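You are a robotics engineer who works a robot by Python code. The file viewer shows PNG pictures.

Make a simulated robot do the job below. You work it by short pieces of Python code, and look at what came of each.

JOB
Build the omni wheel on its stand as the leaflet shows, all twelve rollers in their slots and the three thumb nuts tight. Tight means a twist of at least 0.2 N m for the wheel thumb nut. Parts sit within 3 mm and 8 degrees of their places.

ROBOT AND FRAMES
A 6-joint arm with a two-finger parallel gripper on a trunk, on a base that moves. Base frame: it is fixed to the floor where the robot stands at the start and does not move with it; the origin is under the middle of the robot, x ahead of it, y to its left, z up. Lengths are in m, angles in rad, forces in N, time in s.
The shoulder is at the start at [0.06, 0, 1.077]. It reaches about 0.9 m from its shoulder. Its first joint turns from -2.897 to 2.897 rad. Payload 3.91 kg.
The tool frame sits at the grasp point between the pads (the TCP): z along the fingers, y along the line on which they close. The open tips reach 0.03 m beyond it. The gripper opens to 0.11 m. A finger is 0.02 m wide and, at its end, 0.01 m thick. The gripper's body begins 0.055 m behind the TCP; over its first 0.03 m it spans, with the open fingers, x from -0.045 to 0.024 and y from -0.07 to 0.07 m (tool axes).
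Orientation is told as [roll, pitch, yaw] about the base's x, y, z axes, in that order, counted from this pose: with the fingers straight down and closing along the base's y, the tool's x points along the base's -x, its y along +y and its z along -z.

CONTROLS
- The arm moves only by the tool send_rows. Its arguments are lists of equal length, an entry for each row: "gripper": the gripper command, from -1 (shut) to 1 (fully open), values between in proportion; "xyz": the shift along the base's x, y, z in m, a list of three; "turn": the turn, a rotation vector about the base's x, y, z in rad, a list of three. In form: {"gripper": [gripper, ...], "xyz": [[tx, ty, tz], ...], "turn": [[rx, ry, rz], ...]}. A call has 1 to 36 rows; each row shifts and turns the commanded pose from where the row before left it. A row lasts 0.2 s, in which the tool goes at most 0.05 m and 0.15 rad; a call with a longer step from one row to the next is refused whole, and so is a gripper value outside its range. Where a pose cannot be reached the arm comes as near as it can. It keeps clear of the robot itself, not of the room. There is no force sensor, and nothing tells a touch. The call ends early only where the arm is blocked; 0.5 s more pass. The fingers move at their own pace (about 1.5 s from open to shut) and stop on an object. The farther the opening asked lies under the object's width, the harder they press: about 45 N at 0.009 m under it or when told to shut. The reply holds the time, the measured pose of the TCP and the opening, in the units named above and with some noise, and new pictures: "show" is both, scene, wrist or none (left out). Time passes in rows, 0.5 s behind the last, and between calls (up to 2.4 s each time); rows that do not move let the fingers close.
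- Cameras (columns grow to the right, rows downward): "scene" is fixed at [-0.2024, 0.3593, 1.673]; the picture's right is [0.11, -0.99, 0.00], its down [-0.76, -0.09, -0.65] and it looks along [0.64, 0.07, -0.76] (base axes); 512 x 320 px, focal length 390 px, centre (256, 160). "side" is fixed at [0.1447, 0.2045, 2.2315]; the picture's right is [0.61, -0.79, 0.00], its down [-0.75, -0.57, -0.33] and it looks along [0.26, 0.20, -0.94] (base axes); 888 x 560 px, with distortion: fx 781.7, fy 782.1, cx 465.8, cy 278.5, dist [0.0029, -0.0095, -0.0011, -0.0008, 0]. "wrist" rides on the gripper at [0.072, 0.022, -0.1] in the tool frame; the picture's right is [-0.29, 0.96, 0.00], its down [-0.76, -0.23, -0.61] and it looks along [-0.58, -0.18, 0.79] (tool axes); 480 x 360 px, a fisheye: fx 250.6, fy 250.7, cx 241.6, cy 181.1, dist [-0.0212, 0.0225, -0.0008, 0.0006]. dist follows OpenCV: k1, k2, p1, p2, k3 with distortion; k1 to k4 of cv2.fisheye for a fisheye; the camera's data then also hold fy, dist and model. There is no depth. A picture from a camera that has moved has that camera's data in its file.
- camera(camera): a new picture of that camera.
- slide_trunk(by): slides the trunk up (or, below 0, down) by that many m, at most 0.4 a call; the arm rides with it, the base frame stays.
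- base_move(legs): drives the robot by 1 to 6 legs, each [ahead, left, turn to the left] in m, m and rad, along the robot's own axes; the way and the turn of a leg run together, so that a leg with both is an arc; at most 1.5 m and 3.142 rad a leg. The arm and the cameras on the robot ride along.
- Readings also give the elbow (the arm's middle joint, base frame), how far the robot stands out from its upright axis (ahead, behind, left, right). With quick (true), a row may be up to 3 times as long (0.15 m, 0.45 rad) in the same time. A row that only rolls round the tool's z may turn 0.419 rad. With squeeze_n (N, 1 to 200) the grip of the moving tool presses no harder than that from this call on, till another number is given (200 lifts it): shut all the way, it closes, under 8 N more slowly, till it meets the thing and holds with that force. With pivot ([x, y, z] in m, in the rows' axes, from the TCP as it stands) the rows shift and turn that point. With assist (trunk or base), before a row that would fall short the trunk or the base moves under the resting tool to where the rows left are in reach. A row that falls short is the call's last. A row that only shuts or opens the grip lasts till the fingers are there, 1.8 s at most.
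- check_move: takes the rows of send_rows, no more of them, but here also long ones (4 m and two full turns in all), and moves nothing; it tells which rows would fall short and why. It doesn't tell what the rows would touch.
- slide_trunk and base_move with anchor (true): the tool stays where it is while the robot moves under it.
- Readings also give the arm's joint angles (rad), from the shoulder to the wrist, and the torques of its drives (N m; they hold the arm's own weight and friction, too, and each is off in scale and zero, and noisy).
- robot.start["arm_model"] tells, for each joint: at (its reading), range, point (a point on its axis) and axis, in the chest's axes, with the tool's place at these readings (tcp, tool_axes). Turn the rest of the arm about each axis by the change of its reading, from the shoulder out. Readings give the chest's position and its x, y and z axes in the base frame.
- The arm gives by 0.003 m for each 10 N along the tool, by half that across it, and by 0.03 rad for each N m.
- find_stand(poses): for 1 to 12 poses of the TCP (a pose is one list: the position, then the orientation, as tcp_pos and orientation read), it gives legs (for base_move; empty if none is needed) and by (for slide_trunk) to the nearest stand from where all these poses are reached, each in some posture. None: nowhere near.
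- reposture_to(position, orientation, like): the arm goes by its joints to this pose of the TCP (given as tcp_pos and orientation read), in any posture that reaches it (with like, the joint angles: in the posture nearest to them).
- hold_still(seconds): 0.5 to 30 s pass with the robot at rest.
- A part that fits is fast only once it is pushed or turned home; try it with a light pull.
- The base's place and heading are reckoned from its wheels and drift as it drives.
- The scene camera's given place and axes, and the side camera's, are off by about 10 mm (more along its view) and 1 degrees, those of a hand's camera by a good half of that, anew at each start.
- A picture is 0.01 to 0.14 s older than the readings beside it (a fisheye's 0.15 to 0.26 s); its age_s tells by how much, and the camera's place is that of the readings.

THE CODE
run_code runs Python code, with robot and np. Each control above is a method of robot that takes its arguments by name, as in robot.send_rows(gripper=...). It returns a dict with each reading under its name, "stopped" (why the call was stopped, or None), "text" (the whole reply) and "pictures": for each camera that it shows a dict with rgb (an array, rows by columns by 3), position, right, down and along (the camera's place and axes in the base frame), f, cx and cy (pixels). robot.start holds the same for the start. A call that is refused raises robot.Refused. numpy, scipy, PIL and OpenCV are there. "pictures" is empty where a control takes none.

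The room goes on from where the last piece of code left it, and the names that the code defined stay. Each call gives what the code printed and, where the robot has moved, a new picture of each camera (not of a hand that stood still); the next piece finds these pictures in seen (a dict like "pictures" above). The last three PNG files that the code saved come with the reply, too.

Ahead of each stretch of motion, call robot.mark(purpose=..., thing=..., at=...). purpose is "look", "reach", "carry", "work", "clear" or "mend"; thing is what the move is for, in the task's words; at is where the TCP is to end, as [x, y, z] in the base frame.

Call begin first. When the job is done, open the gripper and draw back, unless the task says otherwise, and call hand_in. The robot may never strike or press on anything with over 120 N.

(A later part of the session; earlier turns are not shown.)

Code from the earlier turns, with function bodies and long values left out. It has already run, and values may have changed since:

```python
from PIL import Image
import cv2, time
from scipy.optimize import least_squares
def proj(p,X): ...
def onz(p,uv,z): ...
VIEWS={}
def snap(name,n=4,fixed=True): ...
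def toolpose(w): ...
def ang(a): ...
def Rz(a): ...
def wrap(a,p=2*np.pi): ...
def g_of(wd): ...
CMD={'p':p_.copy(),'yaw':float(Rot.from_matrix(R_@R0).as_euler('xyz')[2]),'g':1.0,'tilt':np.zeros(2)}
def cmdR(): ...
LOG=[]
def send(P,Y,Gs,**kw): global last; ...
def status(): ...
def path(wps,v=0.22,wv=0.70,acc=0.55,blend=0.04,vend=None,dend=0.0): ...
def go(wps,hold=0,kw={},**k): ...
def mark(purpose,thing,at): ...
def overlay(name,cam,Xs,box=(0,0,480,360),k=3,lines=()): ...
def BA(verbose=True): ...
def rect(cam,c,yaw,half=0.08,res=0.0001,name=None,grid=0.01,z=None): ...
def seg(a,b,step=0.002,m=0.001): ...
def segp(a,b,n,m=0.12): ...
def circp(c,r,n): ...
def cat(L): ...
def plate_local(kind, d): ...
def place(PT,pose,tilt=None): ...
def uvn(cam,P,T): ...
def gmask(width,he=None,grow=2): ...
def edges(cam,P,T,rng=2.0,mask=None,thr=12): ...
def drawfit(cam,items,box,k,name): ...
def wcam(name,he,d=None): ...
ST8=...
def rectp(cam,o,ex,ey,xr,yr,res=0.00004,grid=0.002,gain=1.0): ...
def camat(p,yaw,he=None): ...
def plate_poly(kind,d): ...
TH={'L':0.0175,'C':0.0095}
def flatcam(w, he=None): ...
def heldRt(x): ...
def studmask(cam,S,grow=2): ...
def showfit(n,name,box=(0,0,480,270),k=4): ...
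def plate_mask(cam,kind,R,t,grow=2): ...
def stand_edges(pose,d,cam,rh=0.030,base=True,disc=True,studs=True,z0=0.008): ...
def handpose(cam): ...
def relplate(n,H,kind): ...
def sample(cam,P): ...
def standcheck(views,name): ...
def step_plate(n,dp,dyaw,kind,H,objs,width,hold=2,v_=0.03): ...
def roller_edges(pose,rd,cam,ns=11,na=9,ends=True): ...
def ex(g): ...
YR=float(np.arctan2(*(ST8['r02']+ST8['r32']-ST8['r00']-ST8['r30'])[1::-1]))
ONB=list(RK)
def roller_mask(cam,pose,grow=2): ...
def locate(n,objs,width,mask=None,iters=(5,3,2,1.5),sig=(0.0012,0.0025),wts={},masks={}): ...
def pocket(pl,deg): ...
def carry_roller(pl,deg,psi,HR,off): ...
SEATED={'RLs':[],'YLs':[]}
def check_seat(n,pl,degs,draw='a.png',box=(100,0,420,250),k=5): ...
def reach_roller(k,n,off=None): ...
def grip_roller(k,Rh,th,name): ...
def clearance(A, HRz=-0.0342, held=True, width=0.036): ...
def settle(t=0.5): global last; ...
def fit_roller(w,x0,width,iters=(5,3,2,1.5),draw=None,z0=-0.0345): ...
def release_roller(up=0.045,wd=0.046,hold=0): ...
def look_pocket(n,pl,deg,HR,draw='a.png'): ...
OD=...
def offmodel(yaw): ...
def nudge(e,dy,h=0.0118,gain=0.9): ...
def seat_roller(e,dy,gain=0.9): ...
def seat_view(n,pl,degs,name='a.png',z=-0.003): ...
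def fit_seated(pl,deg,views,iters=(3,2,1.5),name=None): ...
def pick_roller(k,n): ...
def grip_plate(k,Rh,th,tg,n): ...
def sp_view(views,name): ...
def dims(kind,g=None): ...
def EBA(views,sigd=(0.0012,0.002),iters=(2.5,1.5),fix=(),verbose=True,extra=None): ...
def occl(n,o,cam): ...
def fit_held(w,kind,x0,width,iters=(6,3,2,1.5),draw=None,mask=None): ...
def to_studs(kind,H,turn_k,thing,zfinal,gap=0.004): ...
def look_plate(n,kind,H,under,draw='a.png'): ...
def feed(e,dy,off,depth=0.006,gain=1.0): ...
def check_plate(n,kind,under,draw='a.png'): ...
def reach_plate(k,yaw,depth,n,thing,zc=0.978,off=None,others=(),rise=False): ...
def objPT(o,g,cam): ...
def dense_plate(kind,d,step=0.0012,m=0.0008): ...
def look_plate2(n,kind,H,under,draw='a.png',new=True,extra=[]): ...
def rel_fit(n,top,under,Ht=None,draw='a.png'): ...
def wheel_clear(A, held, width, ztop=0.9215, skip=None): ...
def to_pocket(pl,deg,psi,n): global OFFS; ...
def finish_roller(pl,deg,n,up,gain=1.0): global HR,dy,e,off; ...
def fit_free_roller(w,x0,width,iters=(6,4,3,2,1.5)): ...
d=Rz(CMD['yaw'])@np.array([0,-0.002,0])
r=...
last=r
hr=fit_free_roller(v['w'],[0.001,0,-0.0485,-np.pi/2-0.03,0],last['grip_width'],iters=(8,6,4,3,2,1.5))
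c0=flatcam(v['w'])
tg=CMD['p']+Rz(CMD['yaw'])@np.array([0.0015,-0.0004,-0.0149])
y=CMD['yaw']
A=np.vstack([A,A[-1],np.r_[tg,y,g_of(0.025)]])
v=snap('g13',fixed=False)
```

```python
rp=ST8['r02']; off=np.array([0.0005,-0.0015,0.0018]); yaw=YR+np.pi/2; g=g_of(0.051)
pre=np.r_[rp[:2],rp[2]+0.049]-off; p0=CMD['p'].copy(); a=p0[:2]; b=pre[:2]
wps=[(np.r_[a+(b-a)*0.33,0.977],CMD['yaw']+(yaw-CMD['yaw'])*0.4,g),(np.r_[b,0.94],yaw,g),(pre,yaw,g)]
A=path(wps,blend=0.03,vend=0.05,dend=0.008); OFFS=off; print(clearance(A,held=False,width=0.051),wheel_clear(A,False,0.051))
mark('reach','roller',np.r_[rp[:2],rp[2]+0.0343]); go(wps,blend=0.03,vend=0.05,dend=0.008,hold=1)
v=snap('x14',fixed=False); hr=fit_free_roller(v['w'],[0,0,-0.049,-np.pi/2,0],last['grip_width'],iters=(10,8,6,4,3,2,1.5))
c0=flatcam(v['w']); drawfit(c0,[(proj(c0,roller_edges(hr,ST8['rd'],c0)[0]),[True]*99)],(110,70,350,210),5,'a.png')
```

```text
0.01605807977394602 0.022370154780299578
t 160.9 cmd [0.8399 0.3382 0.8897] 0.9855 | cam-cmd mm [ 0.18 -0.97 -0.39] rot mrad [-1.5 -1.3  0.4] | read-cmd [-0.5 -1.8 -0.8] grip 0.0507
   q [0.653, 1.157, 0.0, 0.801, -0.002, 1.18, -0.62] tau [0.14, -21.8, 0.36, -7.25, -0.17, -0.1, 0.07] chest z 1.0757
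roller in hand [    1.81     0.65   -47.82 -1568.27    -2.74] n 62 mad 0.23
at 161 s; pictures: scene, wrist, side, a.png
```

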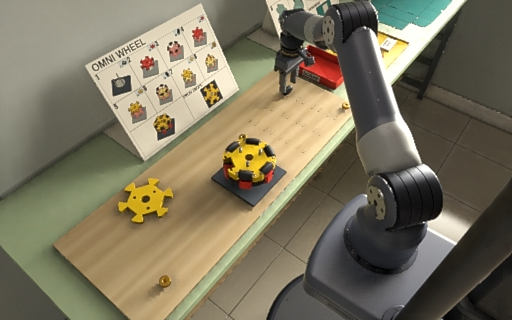

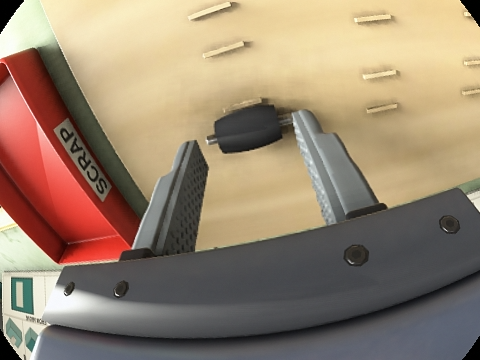

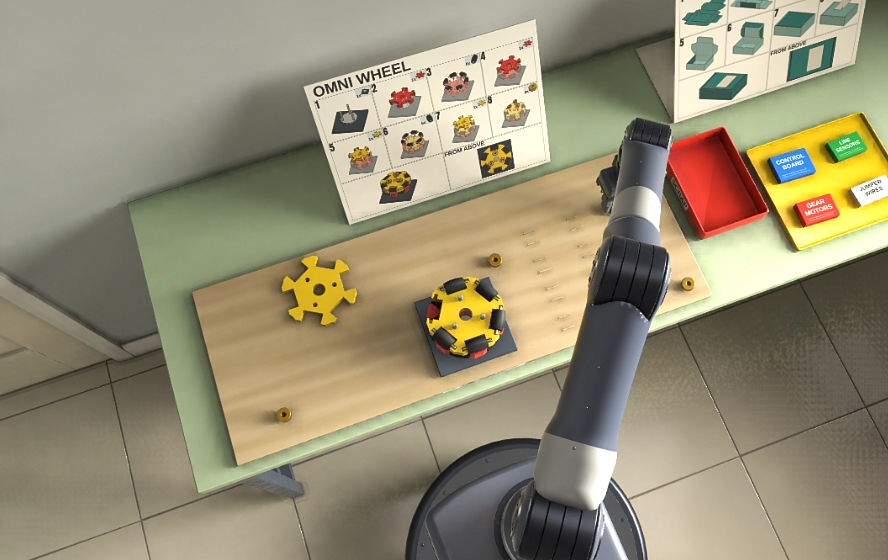

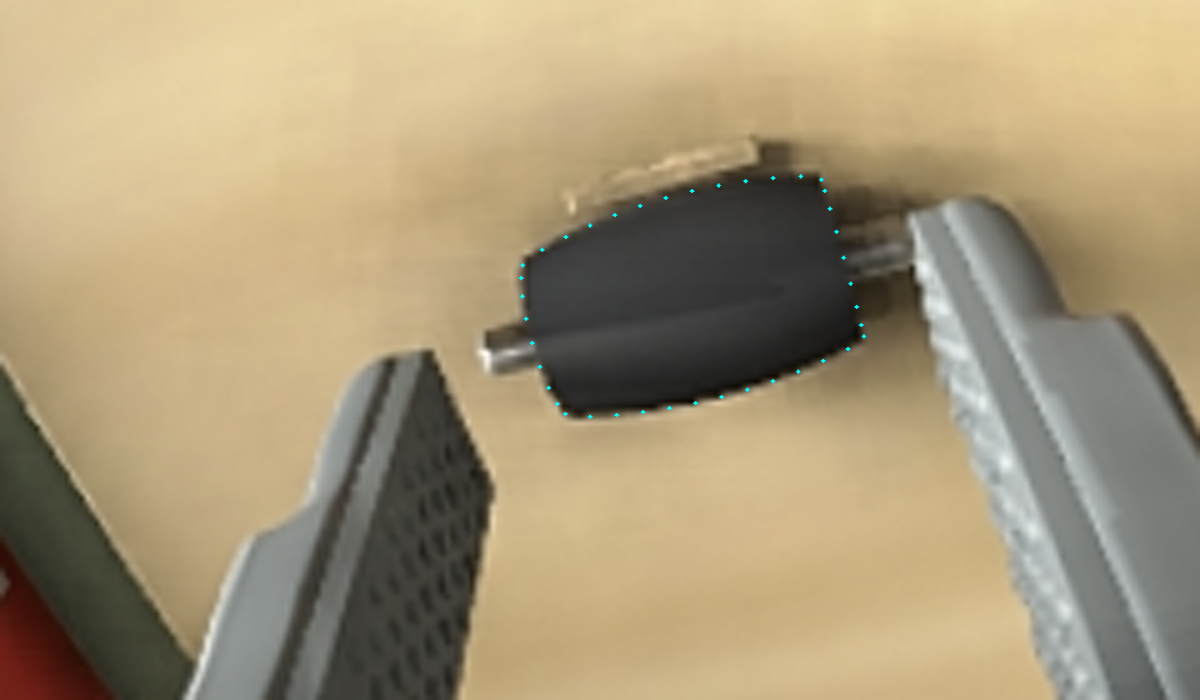

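```python
y=CMD['yaw']; tg=CMD['p']+Rz(y)@np.array([0.0008,0.0005,-0.0139])
A=path([(tg,y,g_of(0.046))],v=0.05); A=np.vstack([A,A[-1],np.r_[tg,y,g_of(0.025)]])
send(A[:,:3],A[:,3],A[:,4]); status(); ONB.remove('r02'); assert 0.033<last['grip_width']<0.037
v=snap('g14',fixed=False); HR=fit_roller(v['w'],[0.0005,0,-0.0342,-np.pi/2,0],last['grip_width'],iters=(7,5,3,2,1.5))
# offsets after the re-sync: about (-0.5,+1.5) mm from the old ones
OD[:]=[(yy,list(np.array(o)+[-0.5,1.5,0.4])) for yy,o in OD[:-1]]+OD[-1:]
HR,e,dy,off=to_pocket('YLs',60,60,'h14')
```

```text
t 162.1 cmd [0.8399 0.3391 0.8758] 0.9855 | cam-cmd mm [-1.4  -0.46  2.06] rot mrad [ 0.2 -0.9 -1.6] | read-cmd [-2.4 -1.6  1.8] grip 0.0347
   q [0.649, 1.176, 0.0, 0.805, -0.002, 1.159, -0.618] tau [-0.06, -19.97, 0.42, -6.16, -0.22, -0.08, 0.11] chest z 1.0758
held roller [    0.62     0.09   -34.54 -1569.95     0.08] n 44 mad 0.15
dmin 0.04015386324267762 zc 0.99
clearance 0.0137 0.009
t 166.4 cmd [0.4453 0.4842 0.9604] 2.0302 | cam-cmd mm [-1.88  1.22 -2.24] rot mrad [-1.5 -1.3 -2.2] | read-cmd [-3.4 -0.4 -1.9] grip 0.0347
   q [-0.091, 0.572, 0.0, 1.682, -0.003, 0.888, -0.92] tau [0.01, -12.16, 0.38, -5.8, -0.09, -0.11, 0.06] chest z 1.0757
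held roller [    0.27     0.05   -34.1  -1570.27    -0.19] n 53 mad 0.18
locate h14 [ 0.15 -0.09  1.33 -1.13 -0.52  2.17] n [47, 18] mad 0.14 hand-cmd [-1.82  1.   -0.99]
roller vs pocket: radial 1.79 axial 1.05 height 12.70 dyaw 0.6
at 166 s; pictures: scene, wrist, side, a.png
```

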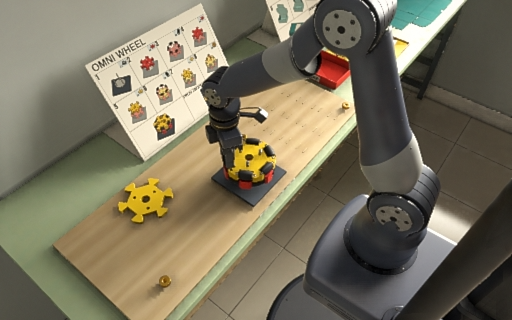

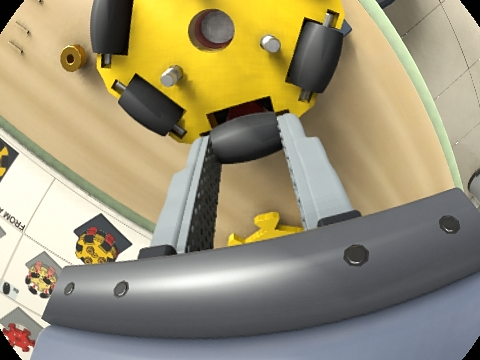

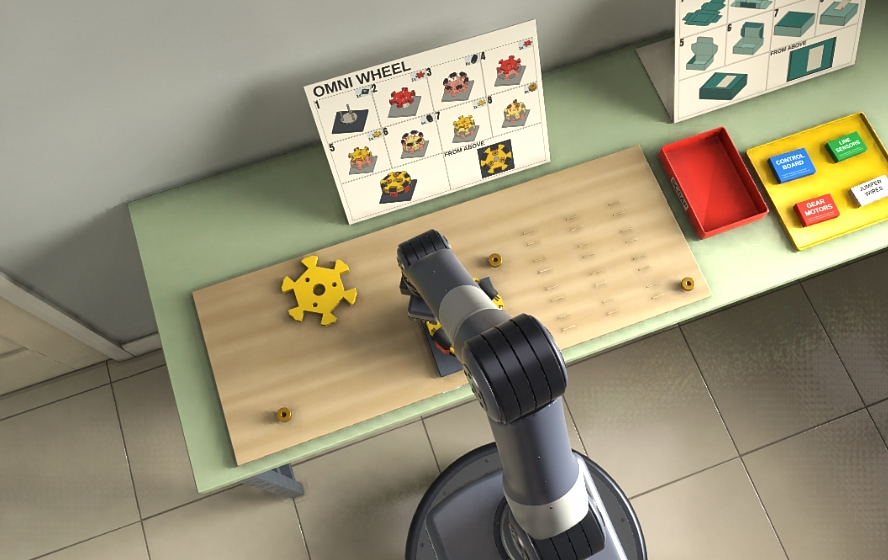

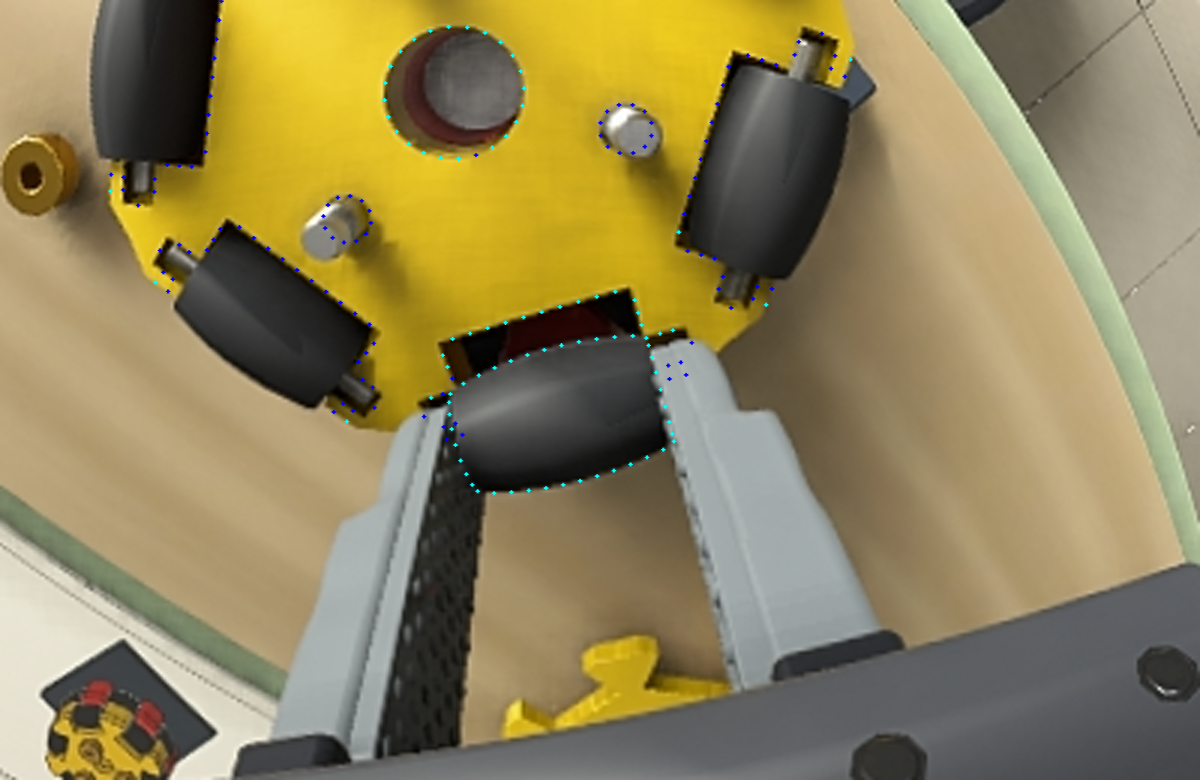

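```python
nudge(e,dy,gain=1.0); HR,e,dy,off=look_pocket('h14a','YLs',60,HR,draw=None)
x=finish_roller('YLs',60,'h14',0.036,gain=0.7)
```

```text
t 167.3 cmd [0.447  0.4831 0.9595] 2.0297 | cam-cmd mm [-2.49  2.49 -2.09] rot mrad [-2.2 -1.6 -1.6] | read-cmd [-1.4 -0.5 -3.2] grip 0.0347
   q [-0.082, 0.572, 0.0, 1.686, -0.003, 0.883, -0.927] tau [0.22, -12.6, -0.01, -5.78, -0.17, -0.02, 0.09] chest z 1.0757
held roller [    0.28     0.12   -34.14 -1569.72     0.11] n 54 mad 0.21
locate h14a [ 2.25 -2.16  0.67 -1.36 -1.07  2.1 ] n [51, 16] mad 0.16 hand-cmd [-0.28  0.19 -1.52]
roller vs pocket: radial -1.45 axial -0.99 height 11.25 dyaw 0.9
t 168.4 cmd [0.4459 0.4837 0.9453] 2.029 | cam-cmd mm [-1.64 -0.03 -1.74] rot mrad [-3.3 -2.8 -0.2] | read-cmd [-0.5 -0.6 -0.2] grip 0.0347
   q [-0.086, 0.599, 0.0, 1.695, -0.003, 0.85, -0.925] tau [-0.3, -13.18, 0.22, -5.48, -0.2, -0.09, 0.16] chest z 1.0757
short by about 0.6 mm dtau [-0.52 -0.58  0.23  0.3  -0.03 -0.07  0.07]
t 169.8 cmd [0.4459 0.4837 0.9813] 2.029 | cam-cmd mm [-0.74  1.14  0.61] rot mrad [-1.5 -1.6  0.8] | read-cmd [-1.5  0.3  0.3] grip 0.0457
   q [-0.086, 0.527, 0.0, 1.663, -0.003, 0.951, -0.925] tau [0.48, -11.79, 0.3, -6.42, -0.14, -0.06, 0.06] chest z 1.0757
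locate ch14 [ 0.65 -0.11 -4.33 -1.9  -1.46  0.72] n [40, 53] mad 0.21 hand-cmd [-0.    0.86 -3.85]
seated YLs 60 radial -2.02 axial 0.45 height -0.81 (+-0.63) dyaw 2.0 pitch -8.2 mrad n [38]
at 170 s; pictures: scene, wrist, side, b.png
```

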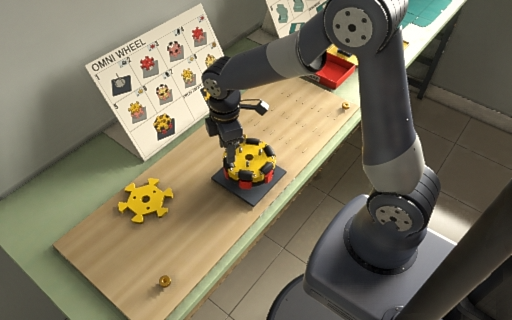

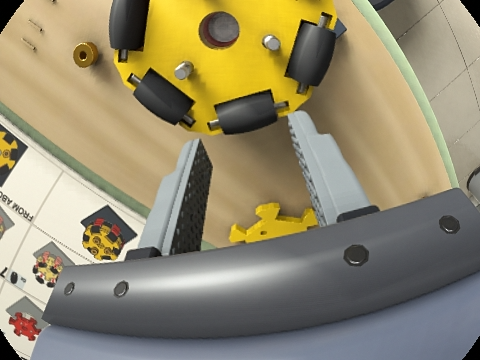

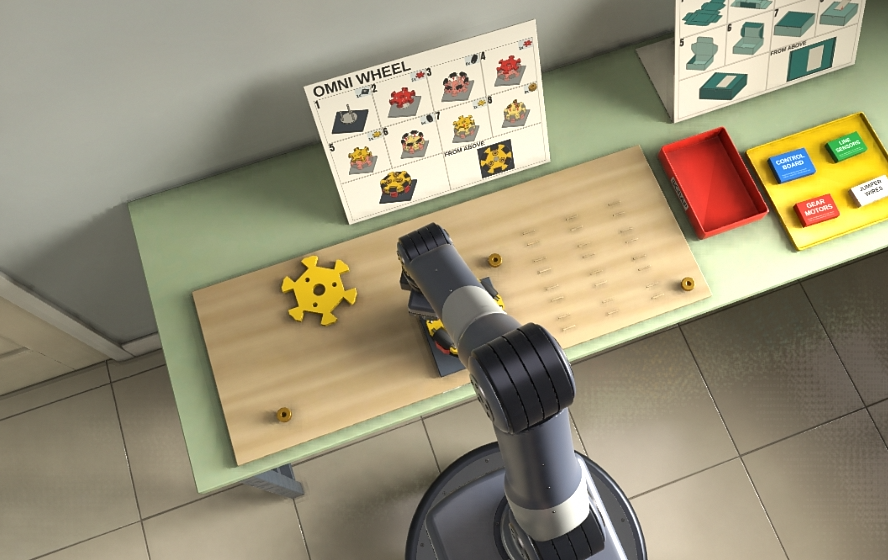

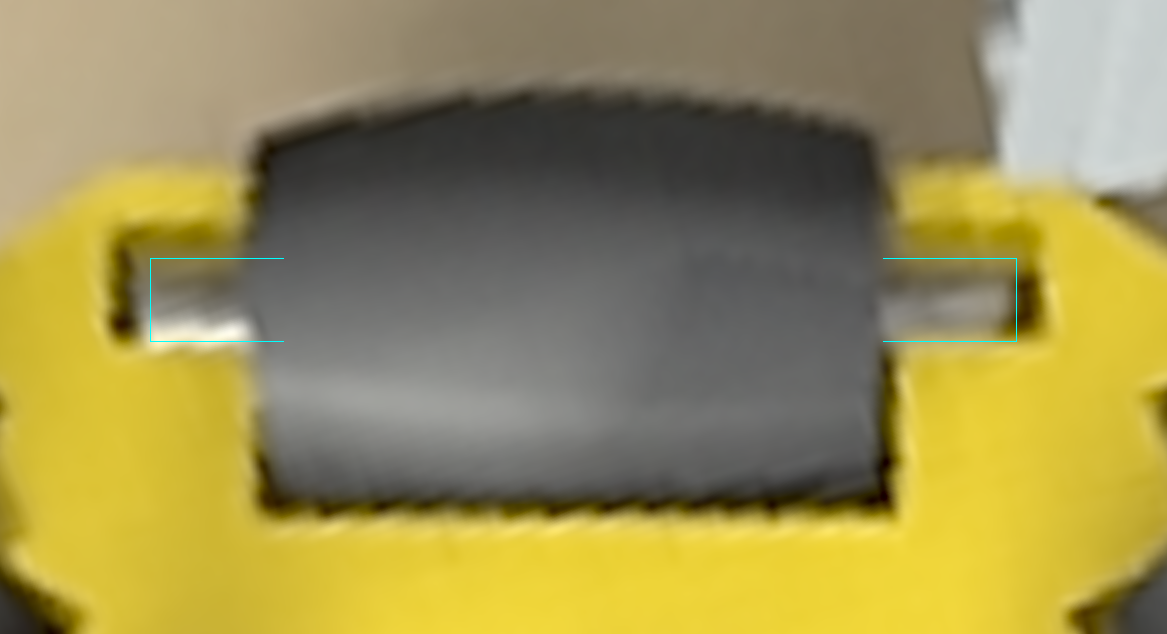

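```python
for dg,vs in[(-60,['ch9','h11','ch11','h14','ch14']),(-120,['ch10','h11','ch11']),(0,['ch11','h14','ch14']),(120,['ch13','h14','ch14']),(60,['ch14'])]:
    fit_seated('YLs',dg,vs)
def axle_view(views,pl,deg,z=-0.0035):
    ims=[]
    for n in views:
        cam=wcam(n,ST8['he'],ST8['d'+n]); c,phi=pocket(pl,deg); c=c+[0,0,z]; t=ang(phi+np.pi/2); nn=ang(phi)
        im=rectp(cam,c,t,nn,(-0.035,0.035),(-0.02,0.018),res=0.00012,grid=None,gain=1.5).copy()
        for s in(-1,1):
            P=np.array([[s*0.018,-0.0025],[s*0.026,-0.0025],[s*0.026,0.0025],[s*0.018,0.0025]]); u=np.stack([(P[:,0]+0.035),(0.018-P[:,1])],1)/0.00012
            cv2.polylines(im,[u.astype(np.int32)],False,(0,255,255),1)
        ims.append(im)
    return np.hstack(ims)
Image.fromarray(np.vstack([axle_view(['ch12','h13','ch13'],'YLs',180),axle_view(['ch10','h11','ch11'],'YLs',-120),axle_view(['ch13','h14','ch14'],'YLs',120)])).save('a.png')
```

```text
seated YLs -60 radial 0.12 axial -0.52 height -3.96 (+-0.21) dyaw -0.2 pitch -4.3 mrad n [34, 33, 33, 23, 24]
seated YLs -120 radial 0.19 axial 0.10 height -3.70 (+-0.10) dyaw -10.5 pitch 0.7 mrad n [33, 24, 25]
seated YLs 0 radial -0.48 axial 0.01 height -3.82 (+-0.32) dyaw 2.8 pitch 3.8 mrad n [28, 32, 35]
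seated YLs 120 radial -0.19 axial -0.59 height -4.01 (+-0.10) dyaw 2.4 pitch -0.0 mrad n [23, 30, 28]
seated YLs 60 radial -2.02 axial 0.45 height -0.81 (+-0.63) dyaw 2.0 pitch -8.2 mrad n [38]
at 170 s; pictures: a.png
```

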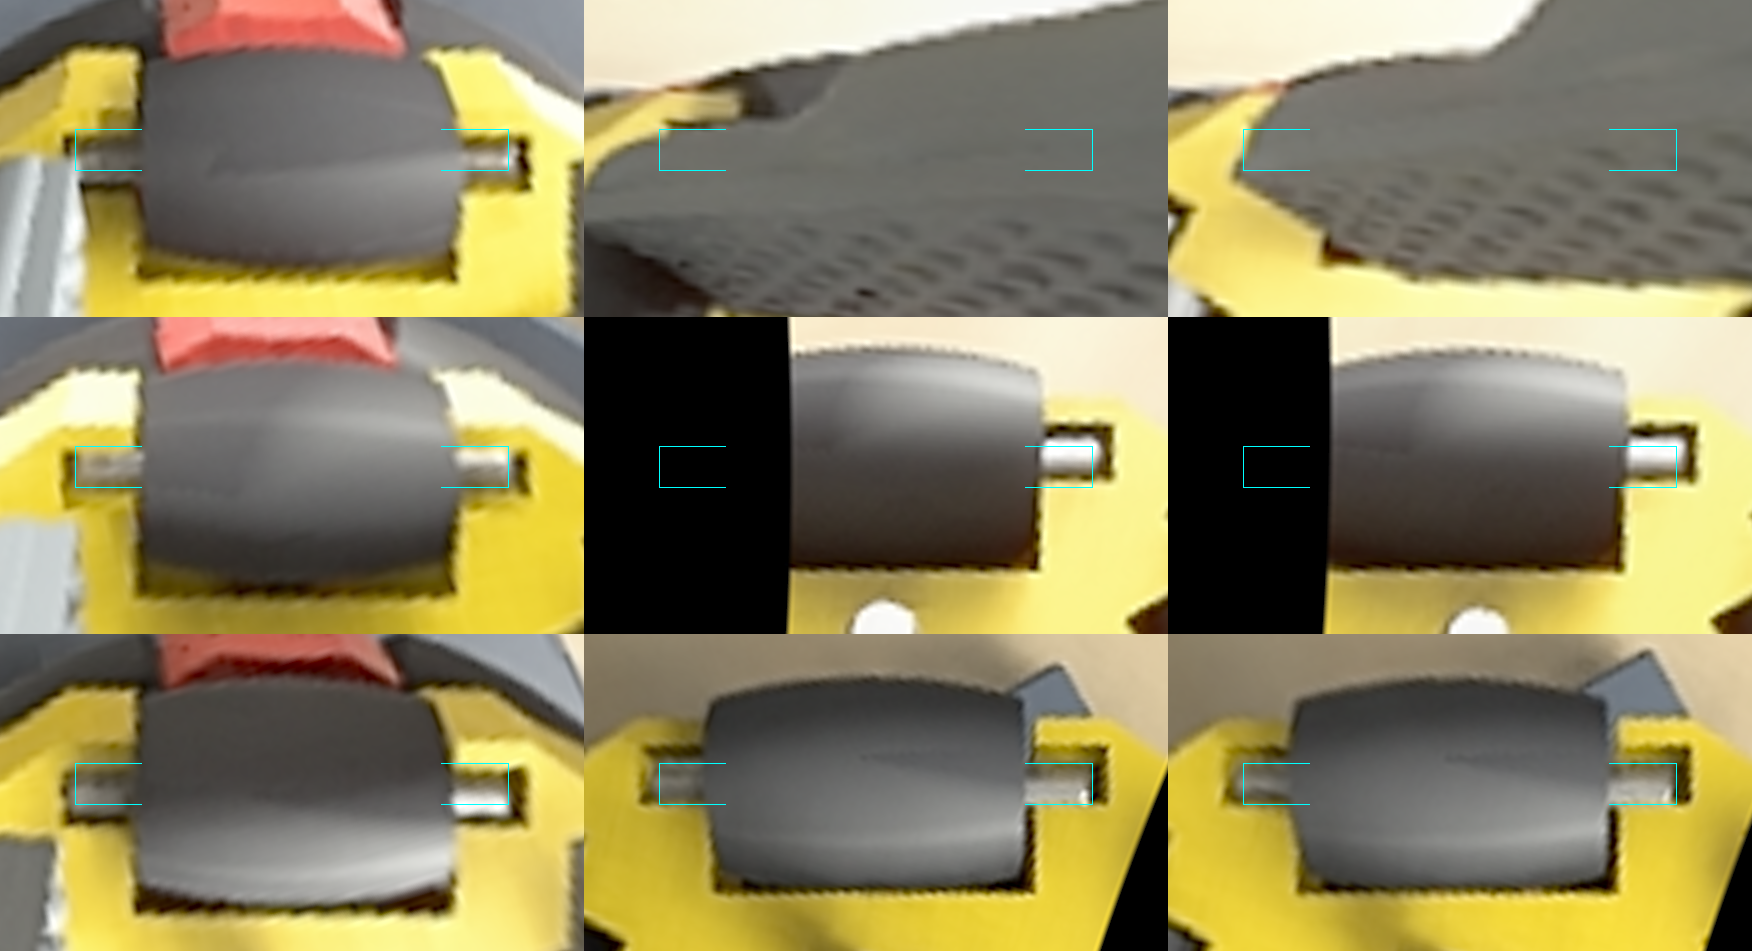

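```python
Rh,th,tg=reach_plate('YC',ST8['YC'][3]+np.pi/6,0.0055,'p15','yellow cover plate',zc=0.975)
cam=wcam('p15',ST8['he'],ST8['dp15']); P,T=objPT('YC',ST8,cam); drawfit(cam,[(proj(cam,P),edges(cam,P,T,1.5,gmask(0.104))[2])],(0,0,480,270),3,'a.png'); print(tg-th)
```

```text
clearance 0.034
t 172.3 cmd [0.364  0.6934 0.8846] 2.0325 | cam-cmd mm [-0.04  1.92 -0.09] rot mrad [ 4.2 -3.8 -3.8] | read-cmd [-1.   0.3  1. ] grip 0.1043
   q [-0.374, 1.073, 0.0, 0.993, -0.003, 1.07, -0.637] tau [-0.37, -20.74, 0.71, -6.49, -0.18, -0.11, 0.17] chest z 1.0782
locate p15 [ 1.51 -0.55 -0.64 -1.99  0.52  1.61] n [197] mad 0.23 hand-cmd [ 1.32  1.18 -0.85]
plate in hand [ -0.29   2.28 -43.94] dyaw -2.163874836027979
[-0.0018 -0.0012 -0.0194]
at 172 s; pictures: scene, wrist, side, a.png
```

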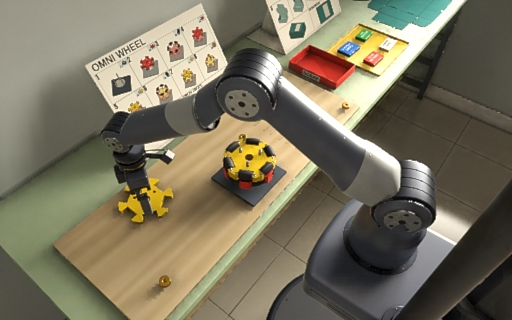

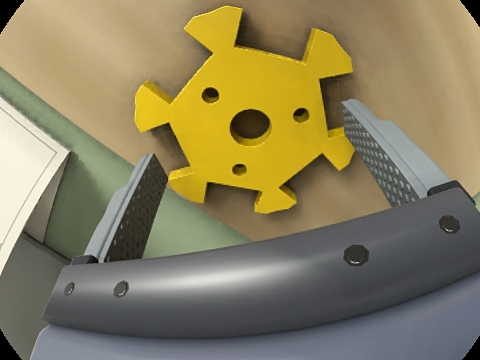

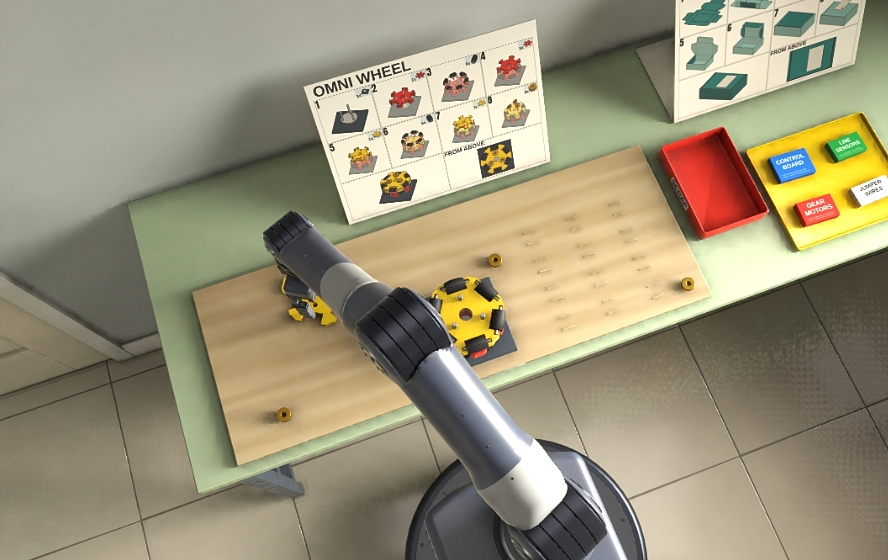

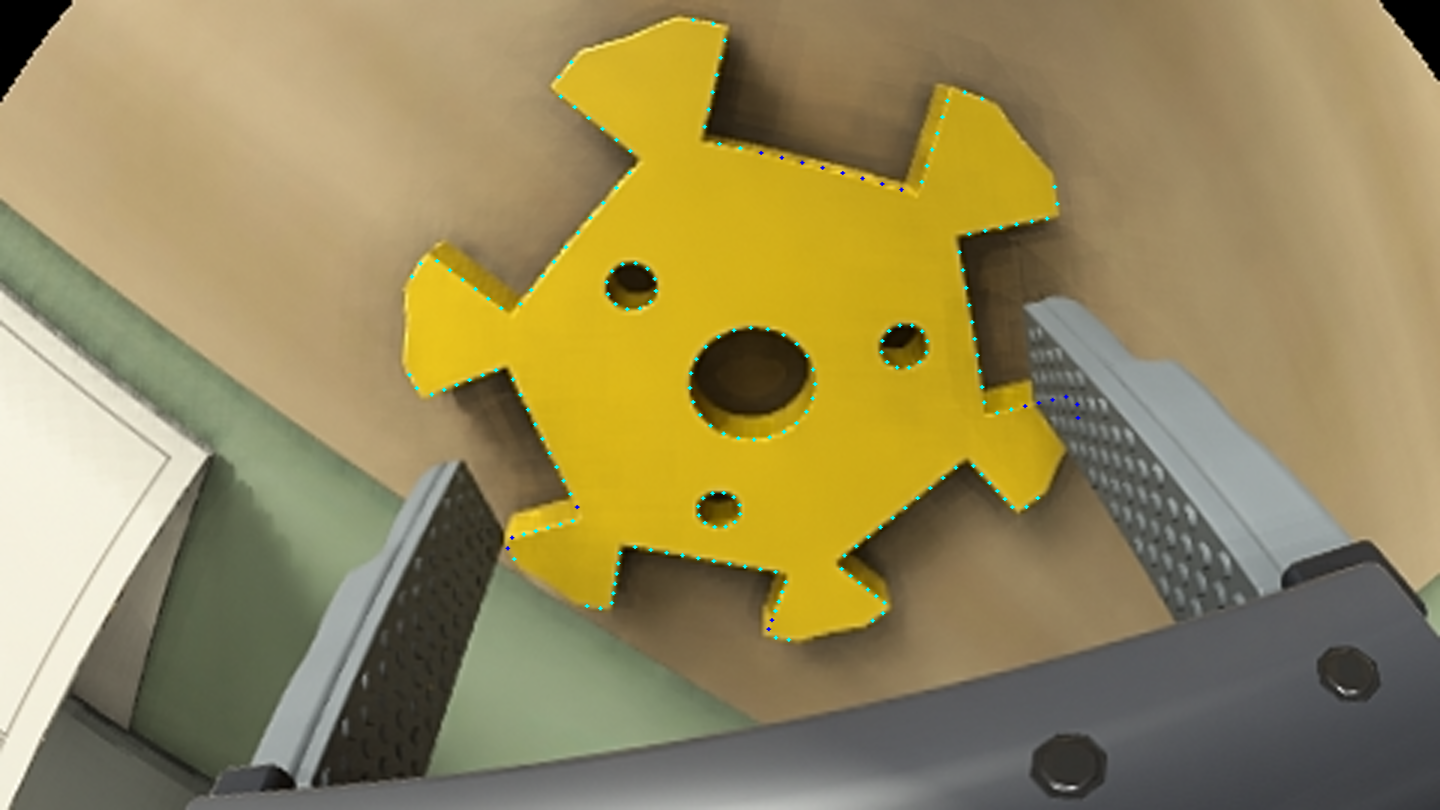

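```python
H=grip_plate('YC',Rh,th,tg,'g15')
assert -0.0262<H[2]<-0.0225
ZTOP=0.922
to_studs('YC',H,0,'yellow cover plate',0.9124)
H,e,dy,off=look_plate2('k4','YC',H,'YLs')
print(off*1e3)
```

```text
t 173.7 cmd [0.3623 0.6922 0.8651] 2.0325 | cam-cmd mm [-0.73  1.71  0.22] rot mrad [ 2.4 -4.2 -2.4] | read-cmd [-2.3  1.   0.5] grip 0.0867
   q [-0.377, 1.103, 0.0, 1.002, -0.005, 1.033, -0.634] tau [0.02, -20.56, 0.16, -6.68, -0.18, -0.02, 0.11] chest z 1.0782
held [   0.25    0.03  -24.8  -522.26    2.83   -1.42] n 183 mad 0.22
[[0.3623 0.6922 0.8781 2.0325 0.3818]
 [0.3624 0.692  0.9093 2.032  0.3818]
 [0.3713 0.6705 0.9349 1.9885 0.3818]
 [0.3845 0.6391 0.949  1.9249 0.3818]
 [0.3976 0.6077 0.9631 1.8613 0.3818]
 [0.4107 0.5763 0.9771 1.7977 0.3818]
 [0.4245 0.5435 0.9857 1.7311 0.3818]
 [0.4387 0.5095 0.9859 1.6623 0.3818]
 [0.4529 0.4755 0.9859 1.5934 0.3818]
 [0.4664 0.4433 0.9859 1.528  0.3818]
 [0.471  0.4323 0.9751 1.5059 0.3818]
 [0.471  0.4323 0.9679 1.5059 0.3818]]
t 176.8 cmd [0.471  0.4323 0.9679] 1.5059 | cam-cmd mm [ 1.78  0.55 -0.88] rot mrad [-2.1 -2.3 -1.2] | read-cmd [-0.2 -0.2  0.4] grip 0.0867
   q [0.038, 0.489, 0.0, 1.784, -0.007, 0.871, -0.524] tau [-0.51, -11.48, 0.33, -6.33, -0.17, -0.03, 0.05] chest z 1.0769
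held [   0.24   -0.16  -24.73 -521.87    7.13    1.73] n 183 mad 0.23
locate k4 [-0.1  -1.79  0.73 -1.25 -0.13  1.42] n [18] mad 0.13 hand-cmd [ 1.61 -1.32 -0.22]
bottom centre minus stud tips [ 2.29 -1.11  3.03] dyaw 0.6 tilt [4.8 4.7]
[ 1.6083 -1.3215 -0.2241]
at 177 s; pictures: scene, wrist, side, a.png
```

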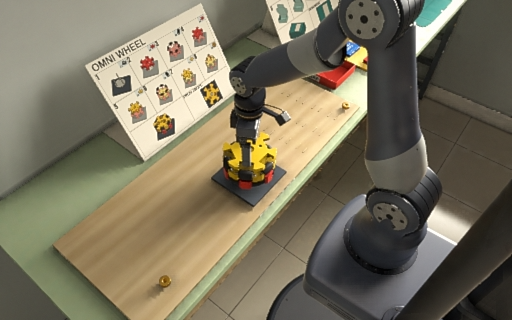

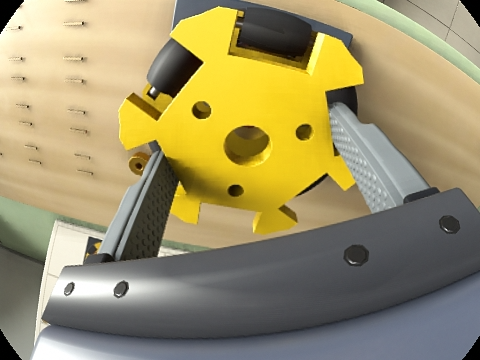

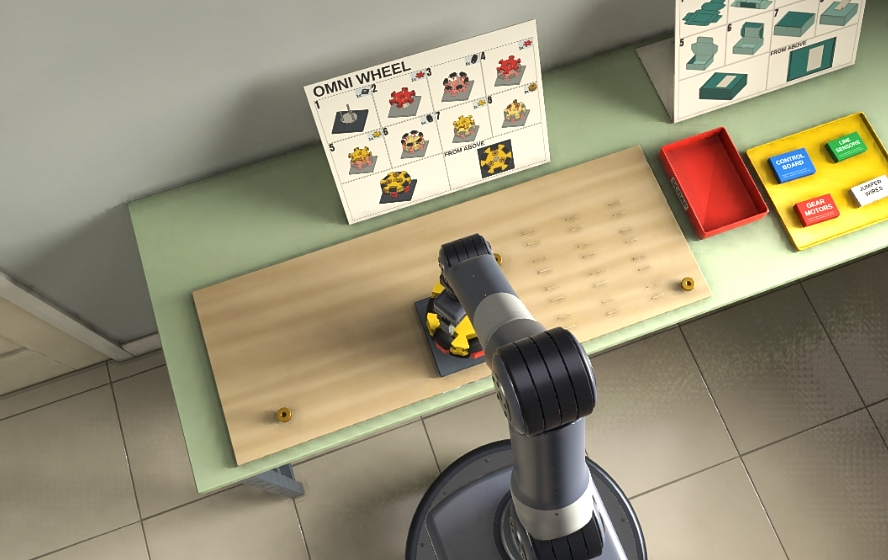

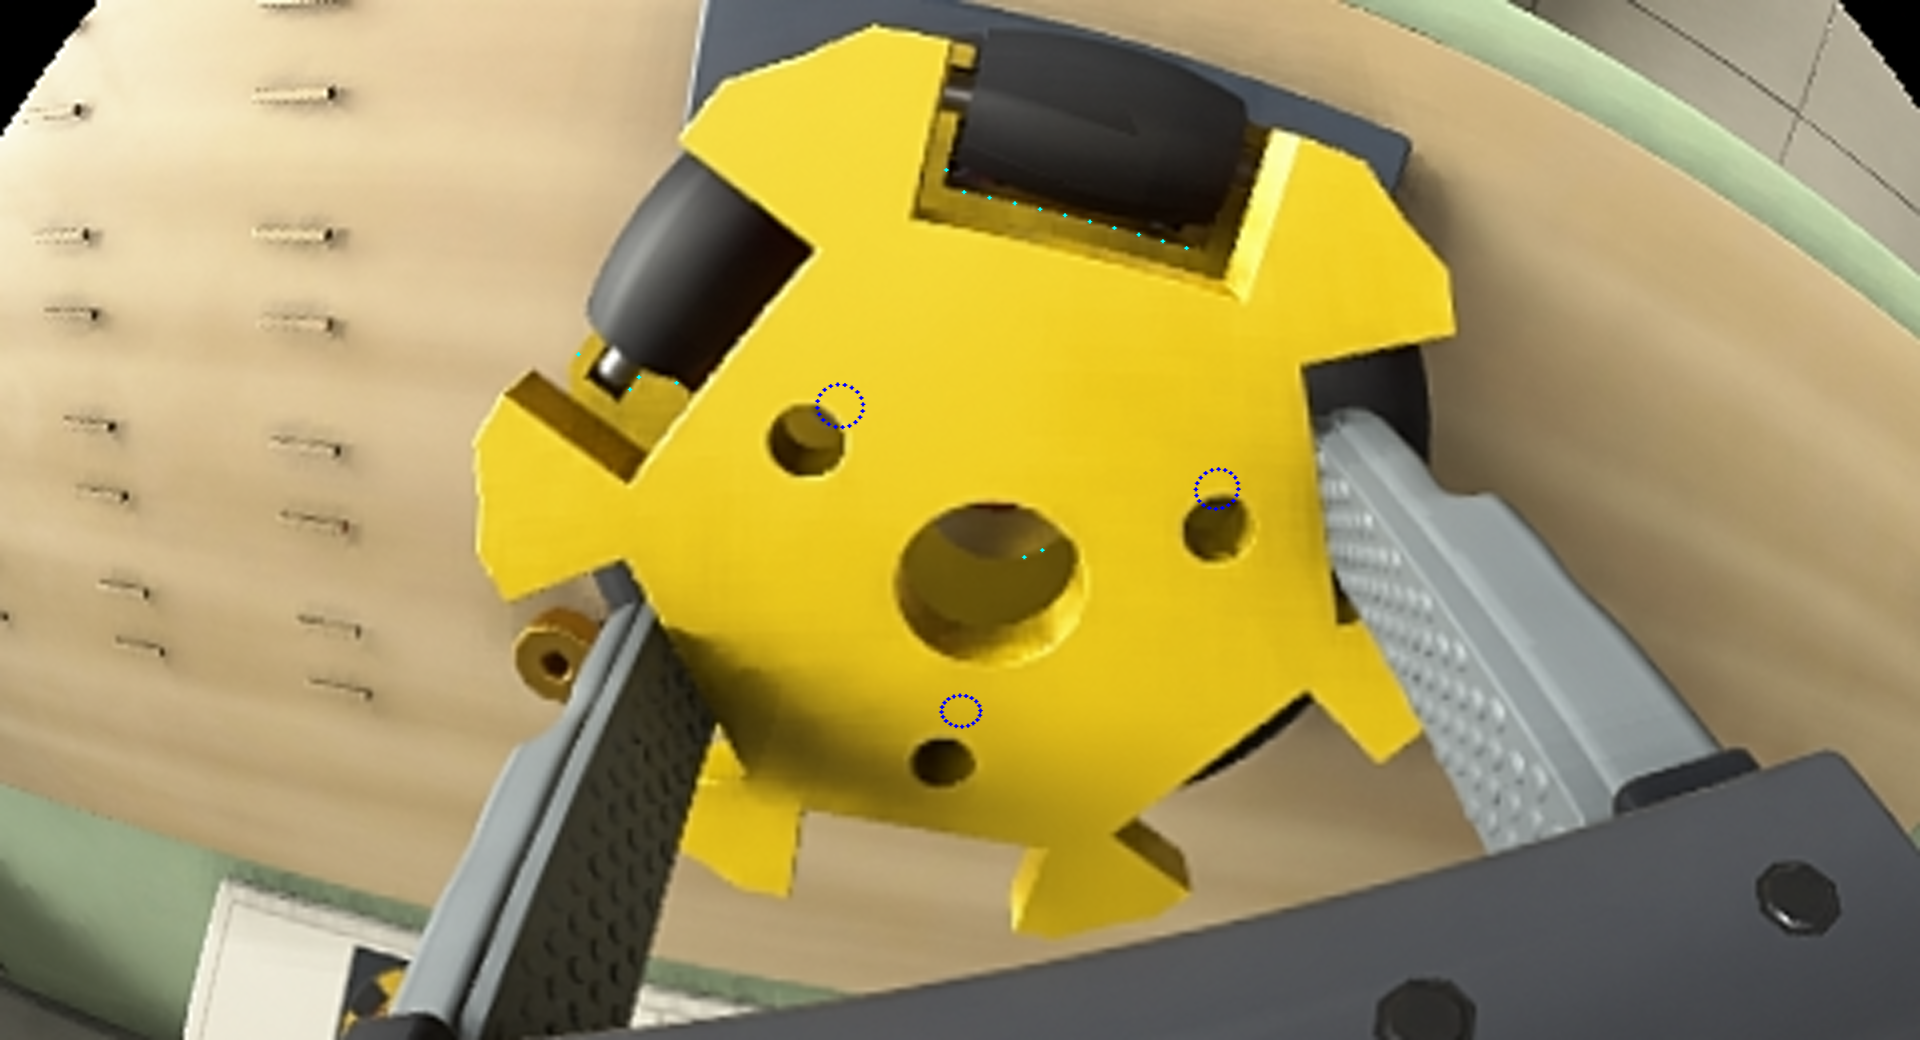

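```python
def denseL(step=0.0008,m=0.0008,kind='YL'):
    d=dims(kind); a,w,s0,s1,L,ro=[d[k] for k in('a','w','s0','s1','L','ro')]; out=[]; off=np.pi/6 if kind[0]=='R' else 0.0
    for k in range(6):
        out.append(np.array([[ro,-L,0],[ro,-w,0],[s1,-w,0],[s1,-L,0],[s0,-L,0],[s0,-w,0],[a,-w,0],[a,w,0],[s0,w,0],[s0,L,0],[s1,L,0],[s1,w,0],[ro,w,0],[ro,L,0]])@Rz(off+k*np.pi/3).T)
    P=np.vstack(out); E=[]
    for p,q in zip(P,np.roll(P,-1,0)):
        l=np.linalg.norm(q-p)
        if l>2*m+step: E.append(segp(p,q,max(1,int((l-2*m)/step)),m/l))
    p,t=circp([0,0,0],d['cr'],60); E.append((p,-t)); return cat(E)
def track(n0,n1,pts,zs,d1):
    c0=wcam(n0,ST8['he'],ST8['d'+n0]); c1=wcam(n1,ST8['he'],d1)
    P=np.array([np.ravel(onz(c0,np.array([u],float),z)) for u,z in zip(pts,zs)])
    def prep(im):
        g=np.log(im.mean(2)+10).astype(np.float32); g=cv2.GaussianBlur(g,(0,0),0.8)-cv2.GaussianBlur(g,(0,0),4); return np.clip(128+g*200,0,255).astype(np.uint8)
    u1=proj(c1,P).astype(np.float32)
    u,st,er=cv2.calcOpticalFlowPyrLK(prep(c0['rgb']),prep(c1['rgb']),np.array(pts,np.float32),u1.copy(),winSize=(13,13),maxLevel=0,flags=cv2.OPTFLOW_USE_INITIAL_FLOW)
    return P,u,er.ravel()
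def locate2(n,n0,pts,zs,PT,mk,draw='a.png'):
    d=ST8['d'+n].copy(); he=ST8['he']; P0,u0,er=track(n0,n,pts,zs,d)
    for rng in(3,2,1.5):
        cam=wcam(n,he,d); P,T=PT; e,nn,ok=edges(cam,P,T,rng,mk)
        def res(d):
            c=wcam(n,he,d); rr=np.r_[(((proj(c,P)-e)*nn).sum(1)[ok]+ST8['bias'][0])/0.4,((proj(c,P0)-u0)/0.25).ravel()]
            return np.r_[d/([0.0012]*3+[0.0025]*3),np.sign(rr)*np.sqrt(np.log1p(rr**2))]
        sol=least_squares(res,d,x_scale=0.001); d=sol.x
    ST8['d'+n]=d; cam=wcam(n,he,d); print('d',(d*1e3).round(2),ok.sum(),'pt res',(proj(cam,P0)-u0).round(2).tolist())
    if draw: drawfit(cam,[(proj(cam,P)[ok],ok[ok]),(u0,[False]*len(u0))],(0,0,480,260),4,draw)
    return handpose(cam)
def err_plate(Rh,th,H,kind):
    Rp,tp=heldRt(H); R=Rh@Rp; sp=ST8['SP']; e=th+Rh@(tp+Rp@[0,0,-TH[kind[1]]])-sp[:3]; dy=wrap(np.arctan2(R[1,0],R[0,0])-sp[3],2*np.pi/3)
    print('bottom centre minus stud tips',(e*1e3).round(2),'dyaw',round(dy*1e3,1),'tilt',(R[:2,2]*1e3).round(1)); return e,dy
PTS=[(349,34),(84,21),(83,55),(82,77),(84,109),(86,129),(91,170),(21,25),(22,55),(24,75)]; ZS=[0.8404]+[0.832]*9
def cover_mask(n,H):
    v=VIEWS[n]; cam=wcam(n,ST8['he'],ST8['d'+n]); mk=plate_mask(flatcam(v['w']),'YC',*heldRt(H))|gmask(v['read']['grip_width'])|studmask(cam,ST8['ST'],2)
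    for dg in SEATED['YLs']:
        c,phi=pocket('YLs',dg); mk=mk|roller_mask(cam,np.r_[c-[0,0,0.004],phi+np.pi/2],1)
    return mk
Rh,th=locate2('k4','c8',PTS,ZS,place(denseL(),ST8['YLs']),cover_mask('k4',H)); e,dy=err_plate(Rh,th,H,'YC'); off=th-CMD['p']; print(off*1e3)
```

```text
d [-0.11 -1.57  1.02 -2.87  0.4   0.08] 83 pt res [[0.21, 0.01], [0.19, 0.01], [-0.11, -0.19], [-0.13, -0.1], [0.03, -0.07], [-0.19, 0.18], [0.22, 0.27], [0.01, -0.13], [-0.1, -0.17], [-0.03, -0.05]]
bottom centre minus stud tips [ 2.3  -1.11  3.21] dyaw -0.7 tilt [5.3 6.3]
[ 1.6278 -1.2624 -0.0419]
at 177 s; pictures: a.png
```

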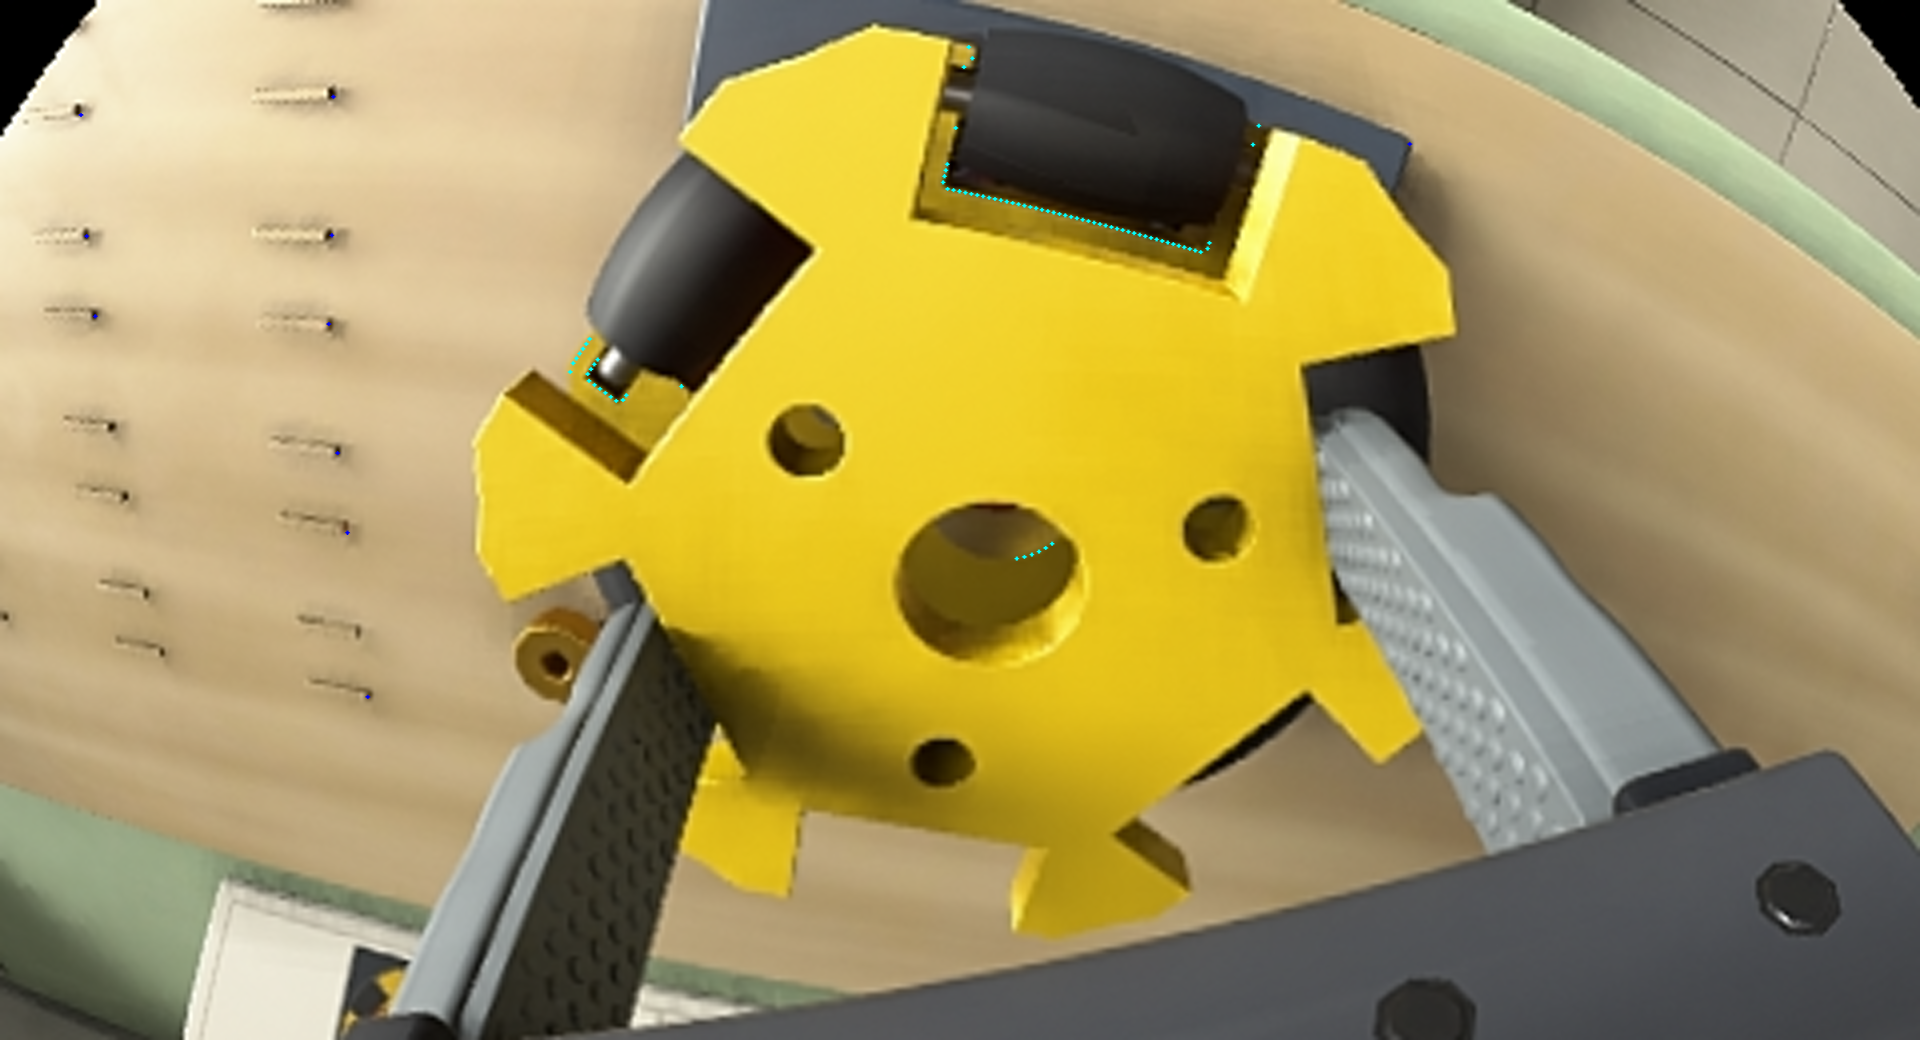

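```python
p=CMD['p']-0.72*np.r_[e[:2],0]+[0,0,-0.0014]; y=CMD['yaw']-0.003
send([p]*4,[y]*4,[CMD['g']]*4); status()
def look_cover(n,draw='a.png'):
    global H
    v=snap(n,fixed=False); H=fit_held(v['w'],'YC',H,last['grip_width'],iters=(3,2,1.5)); ST8['d'+n]=np.zeros(6)
    for i in range(2): Rh,th=locate2(n,'c8',PTS,ZS,place(denseL(),ST8['YLs']),cover_mask(n,H),draw=draw if i else None)
    e,dy=err_plate(Rh,th,H,'YC'); off=th-CMD['p']; print('off',off*1e3); return e,dy,off
e,dy,off=look_cover('k5',None)
```

```text
t 177.7 cmd [0.4693 0.4331 0.9665] 1.5029 | cam-cmd mm [1.48 0.82 0.34] rot mrad [-3.2 -2.1  0.8] | read-cmd [ 0.2 -0.3 -0.9] grip 0.0867
   q [0.035, 0.49, 0.0, 1.784, -0.007, 0.869, -0.518] tau [0.0, -11.61, 0.18, -5.84, -0.16, -0.1, 0.11] chest z 1.0769
held [   0.23   -0.17  -24.72 -521.94    7.02    1.75] n 184 mad 0.23
d [ 0.27 -1.47  0.25 -2.25  0.05  1.86] 85 pt res [[0.24, 0.04], [0.2, 0.01], [0.08, -0.19], [-0.07, -0.08], [-0.18, -0.07], [-0.09, 0.13], [0.06, 0.11], [-0.19, -0.35], [0.02, -0.19], [0.04, -0.05]]
d [ 0.17 -1.43  0.42 -2.22  0.16  1.55] 74 pt res [[0.03, -0.03], [0.19, 0.07], [0.08, -0.15], [-0.07, -0.06], [-0.17, -0.07], [-0.08, 0.12], [0.07, 0.08], [-0.16, -0.27], [0.05, -0.14], [0.07, -0.01]]
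bottom centre minus stud tips [0.58 0.15 2.48] dyaw -0.4 tilt [5.2 6.7]
off [ 1.55   -0.7722  0.6194]
at 178 s; pictures: scene, wrist, side
```

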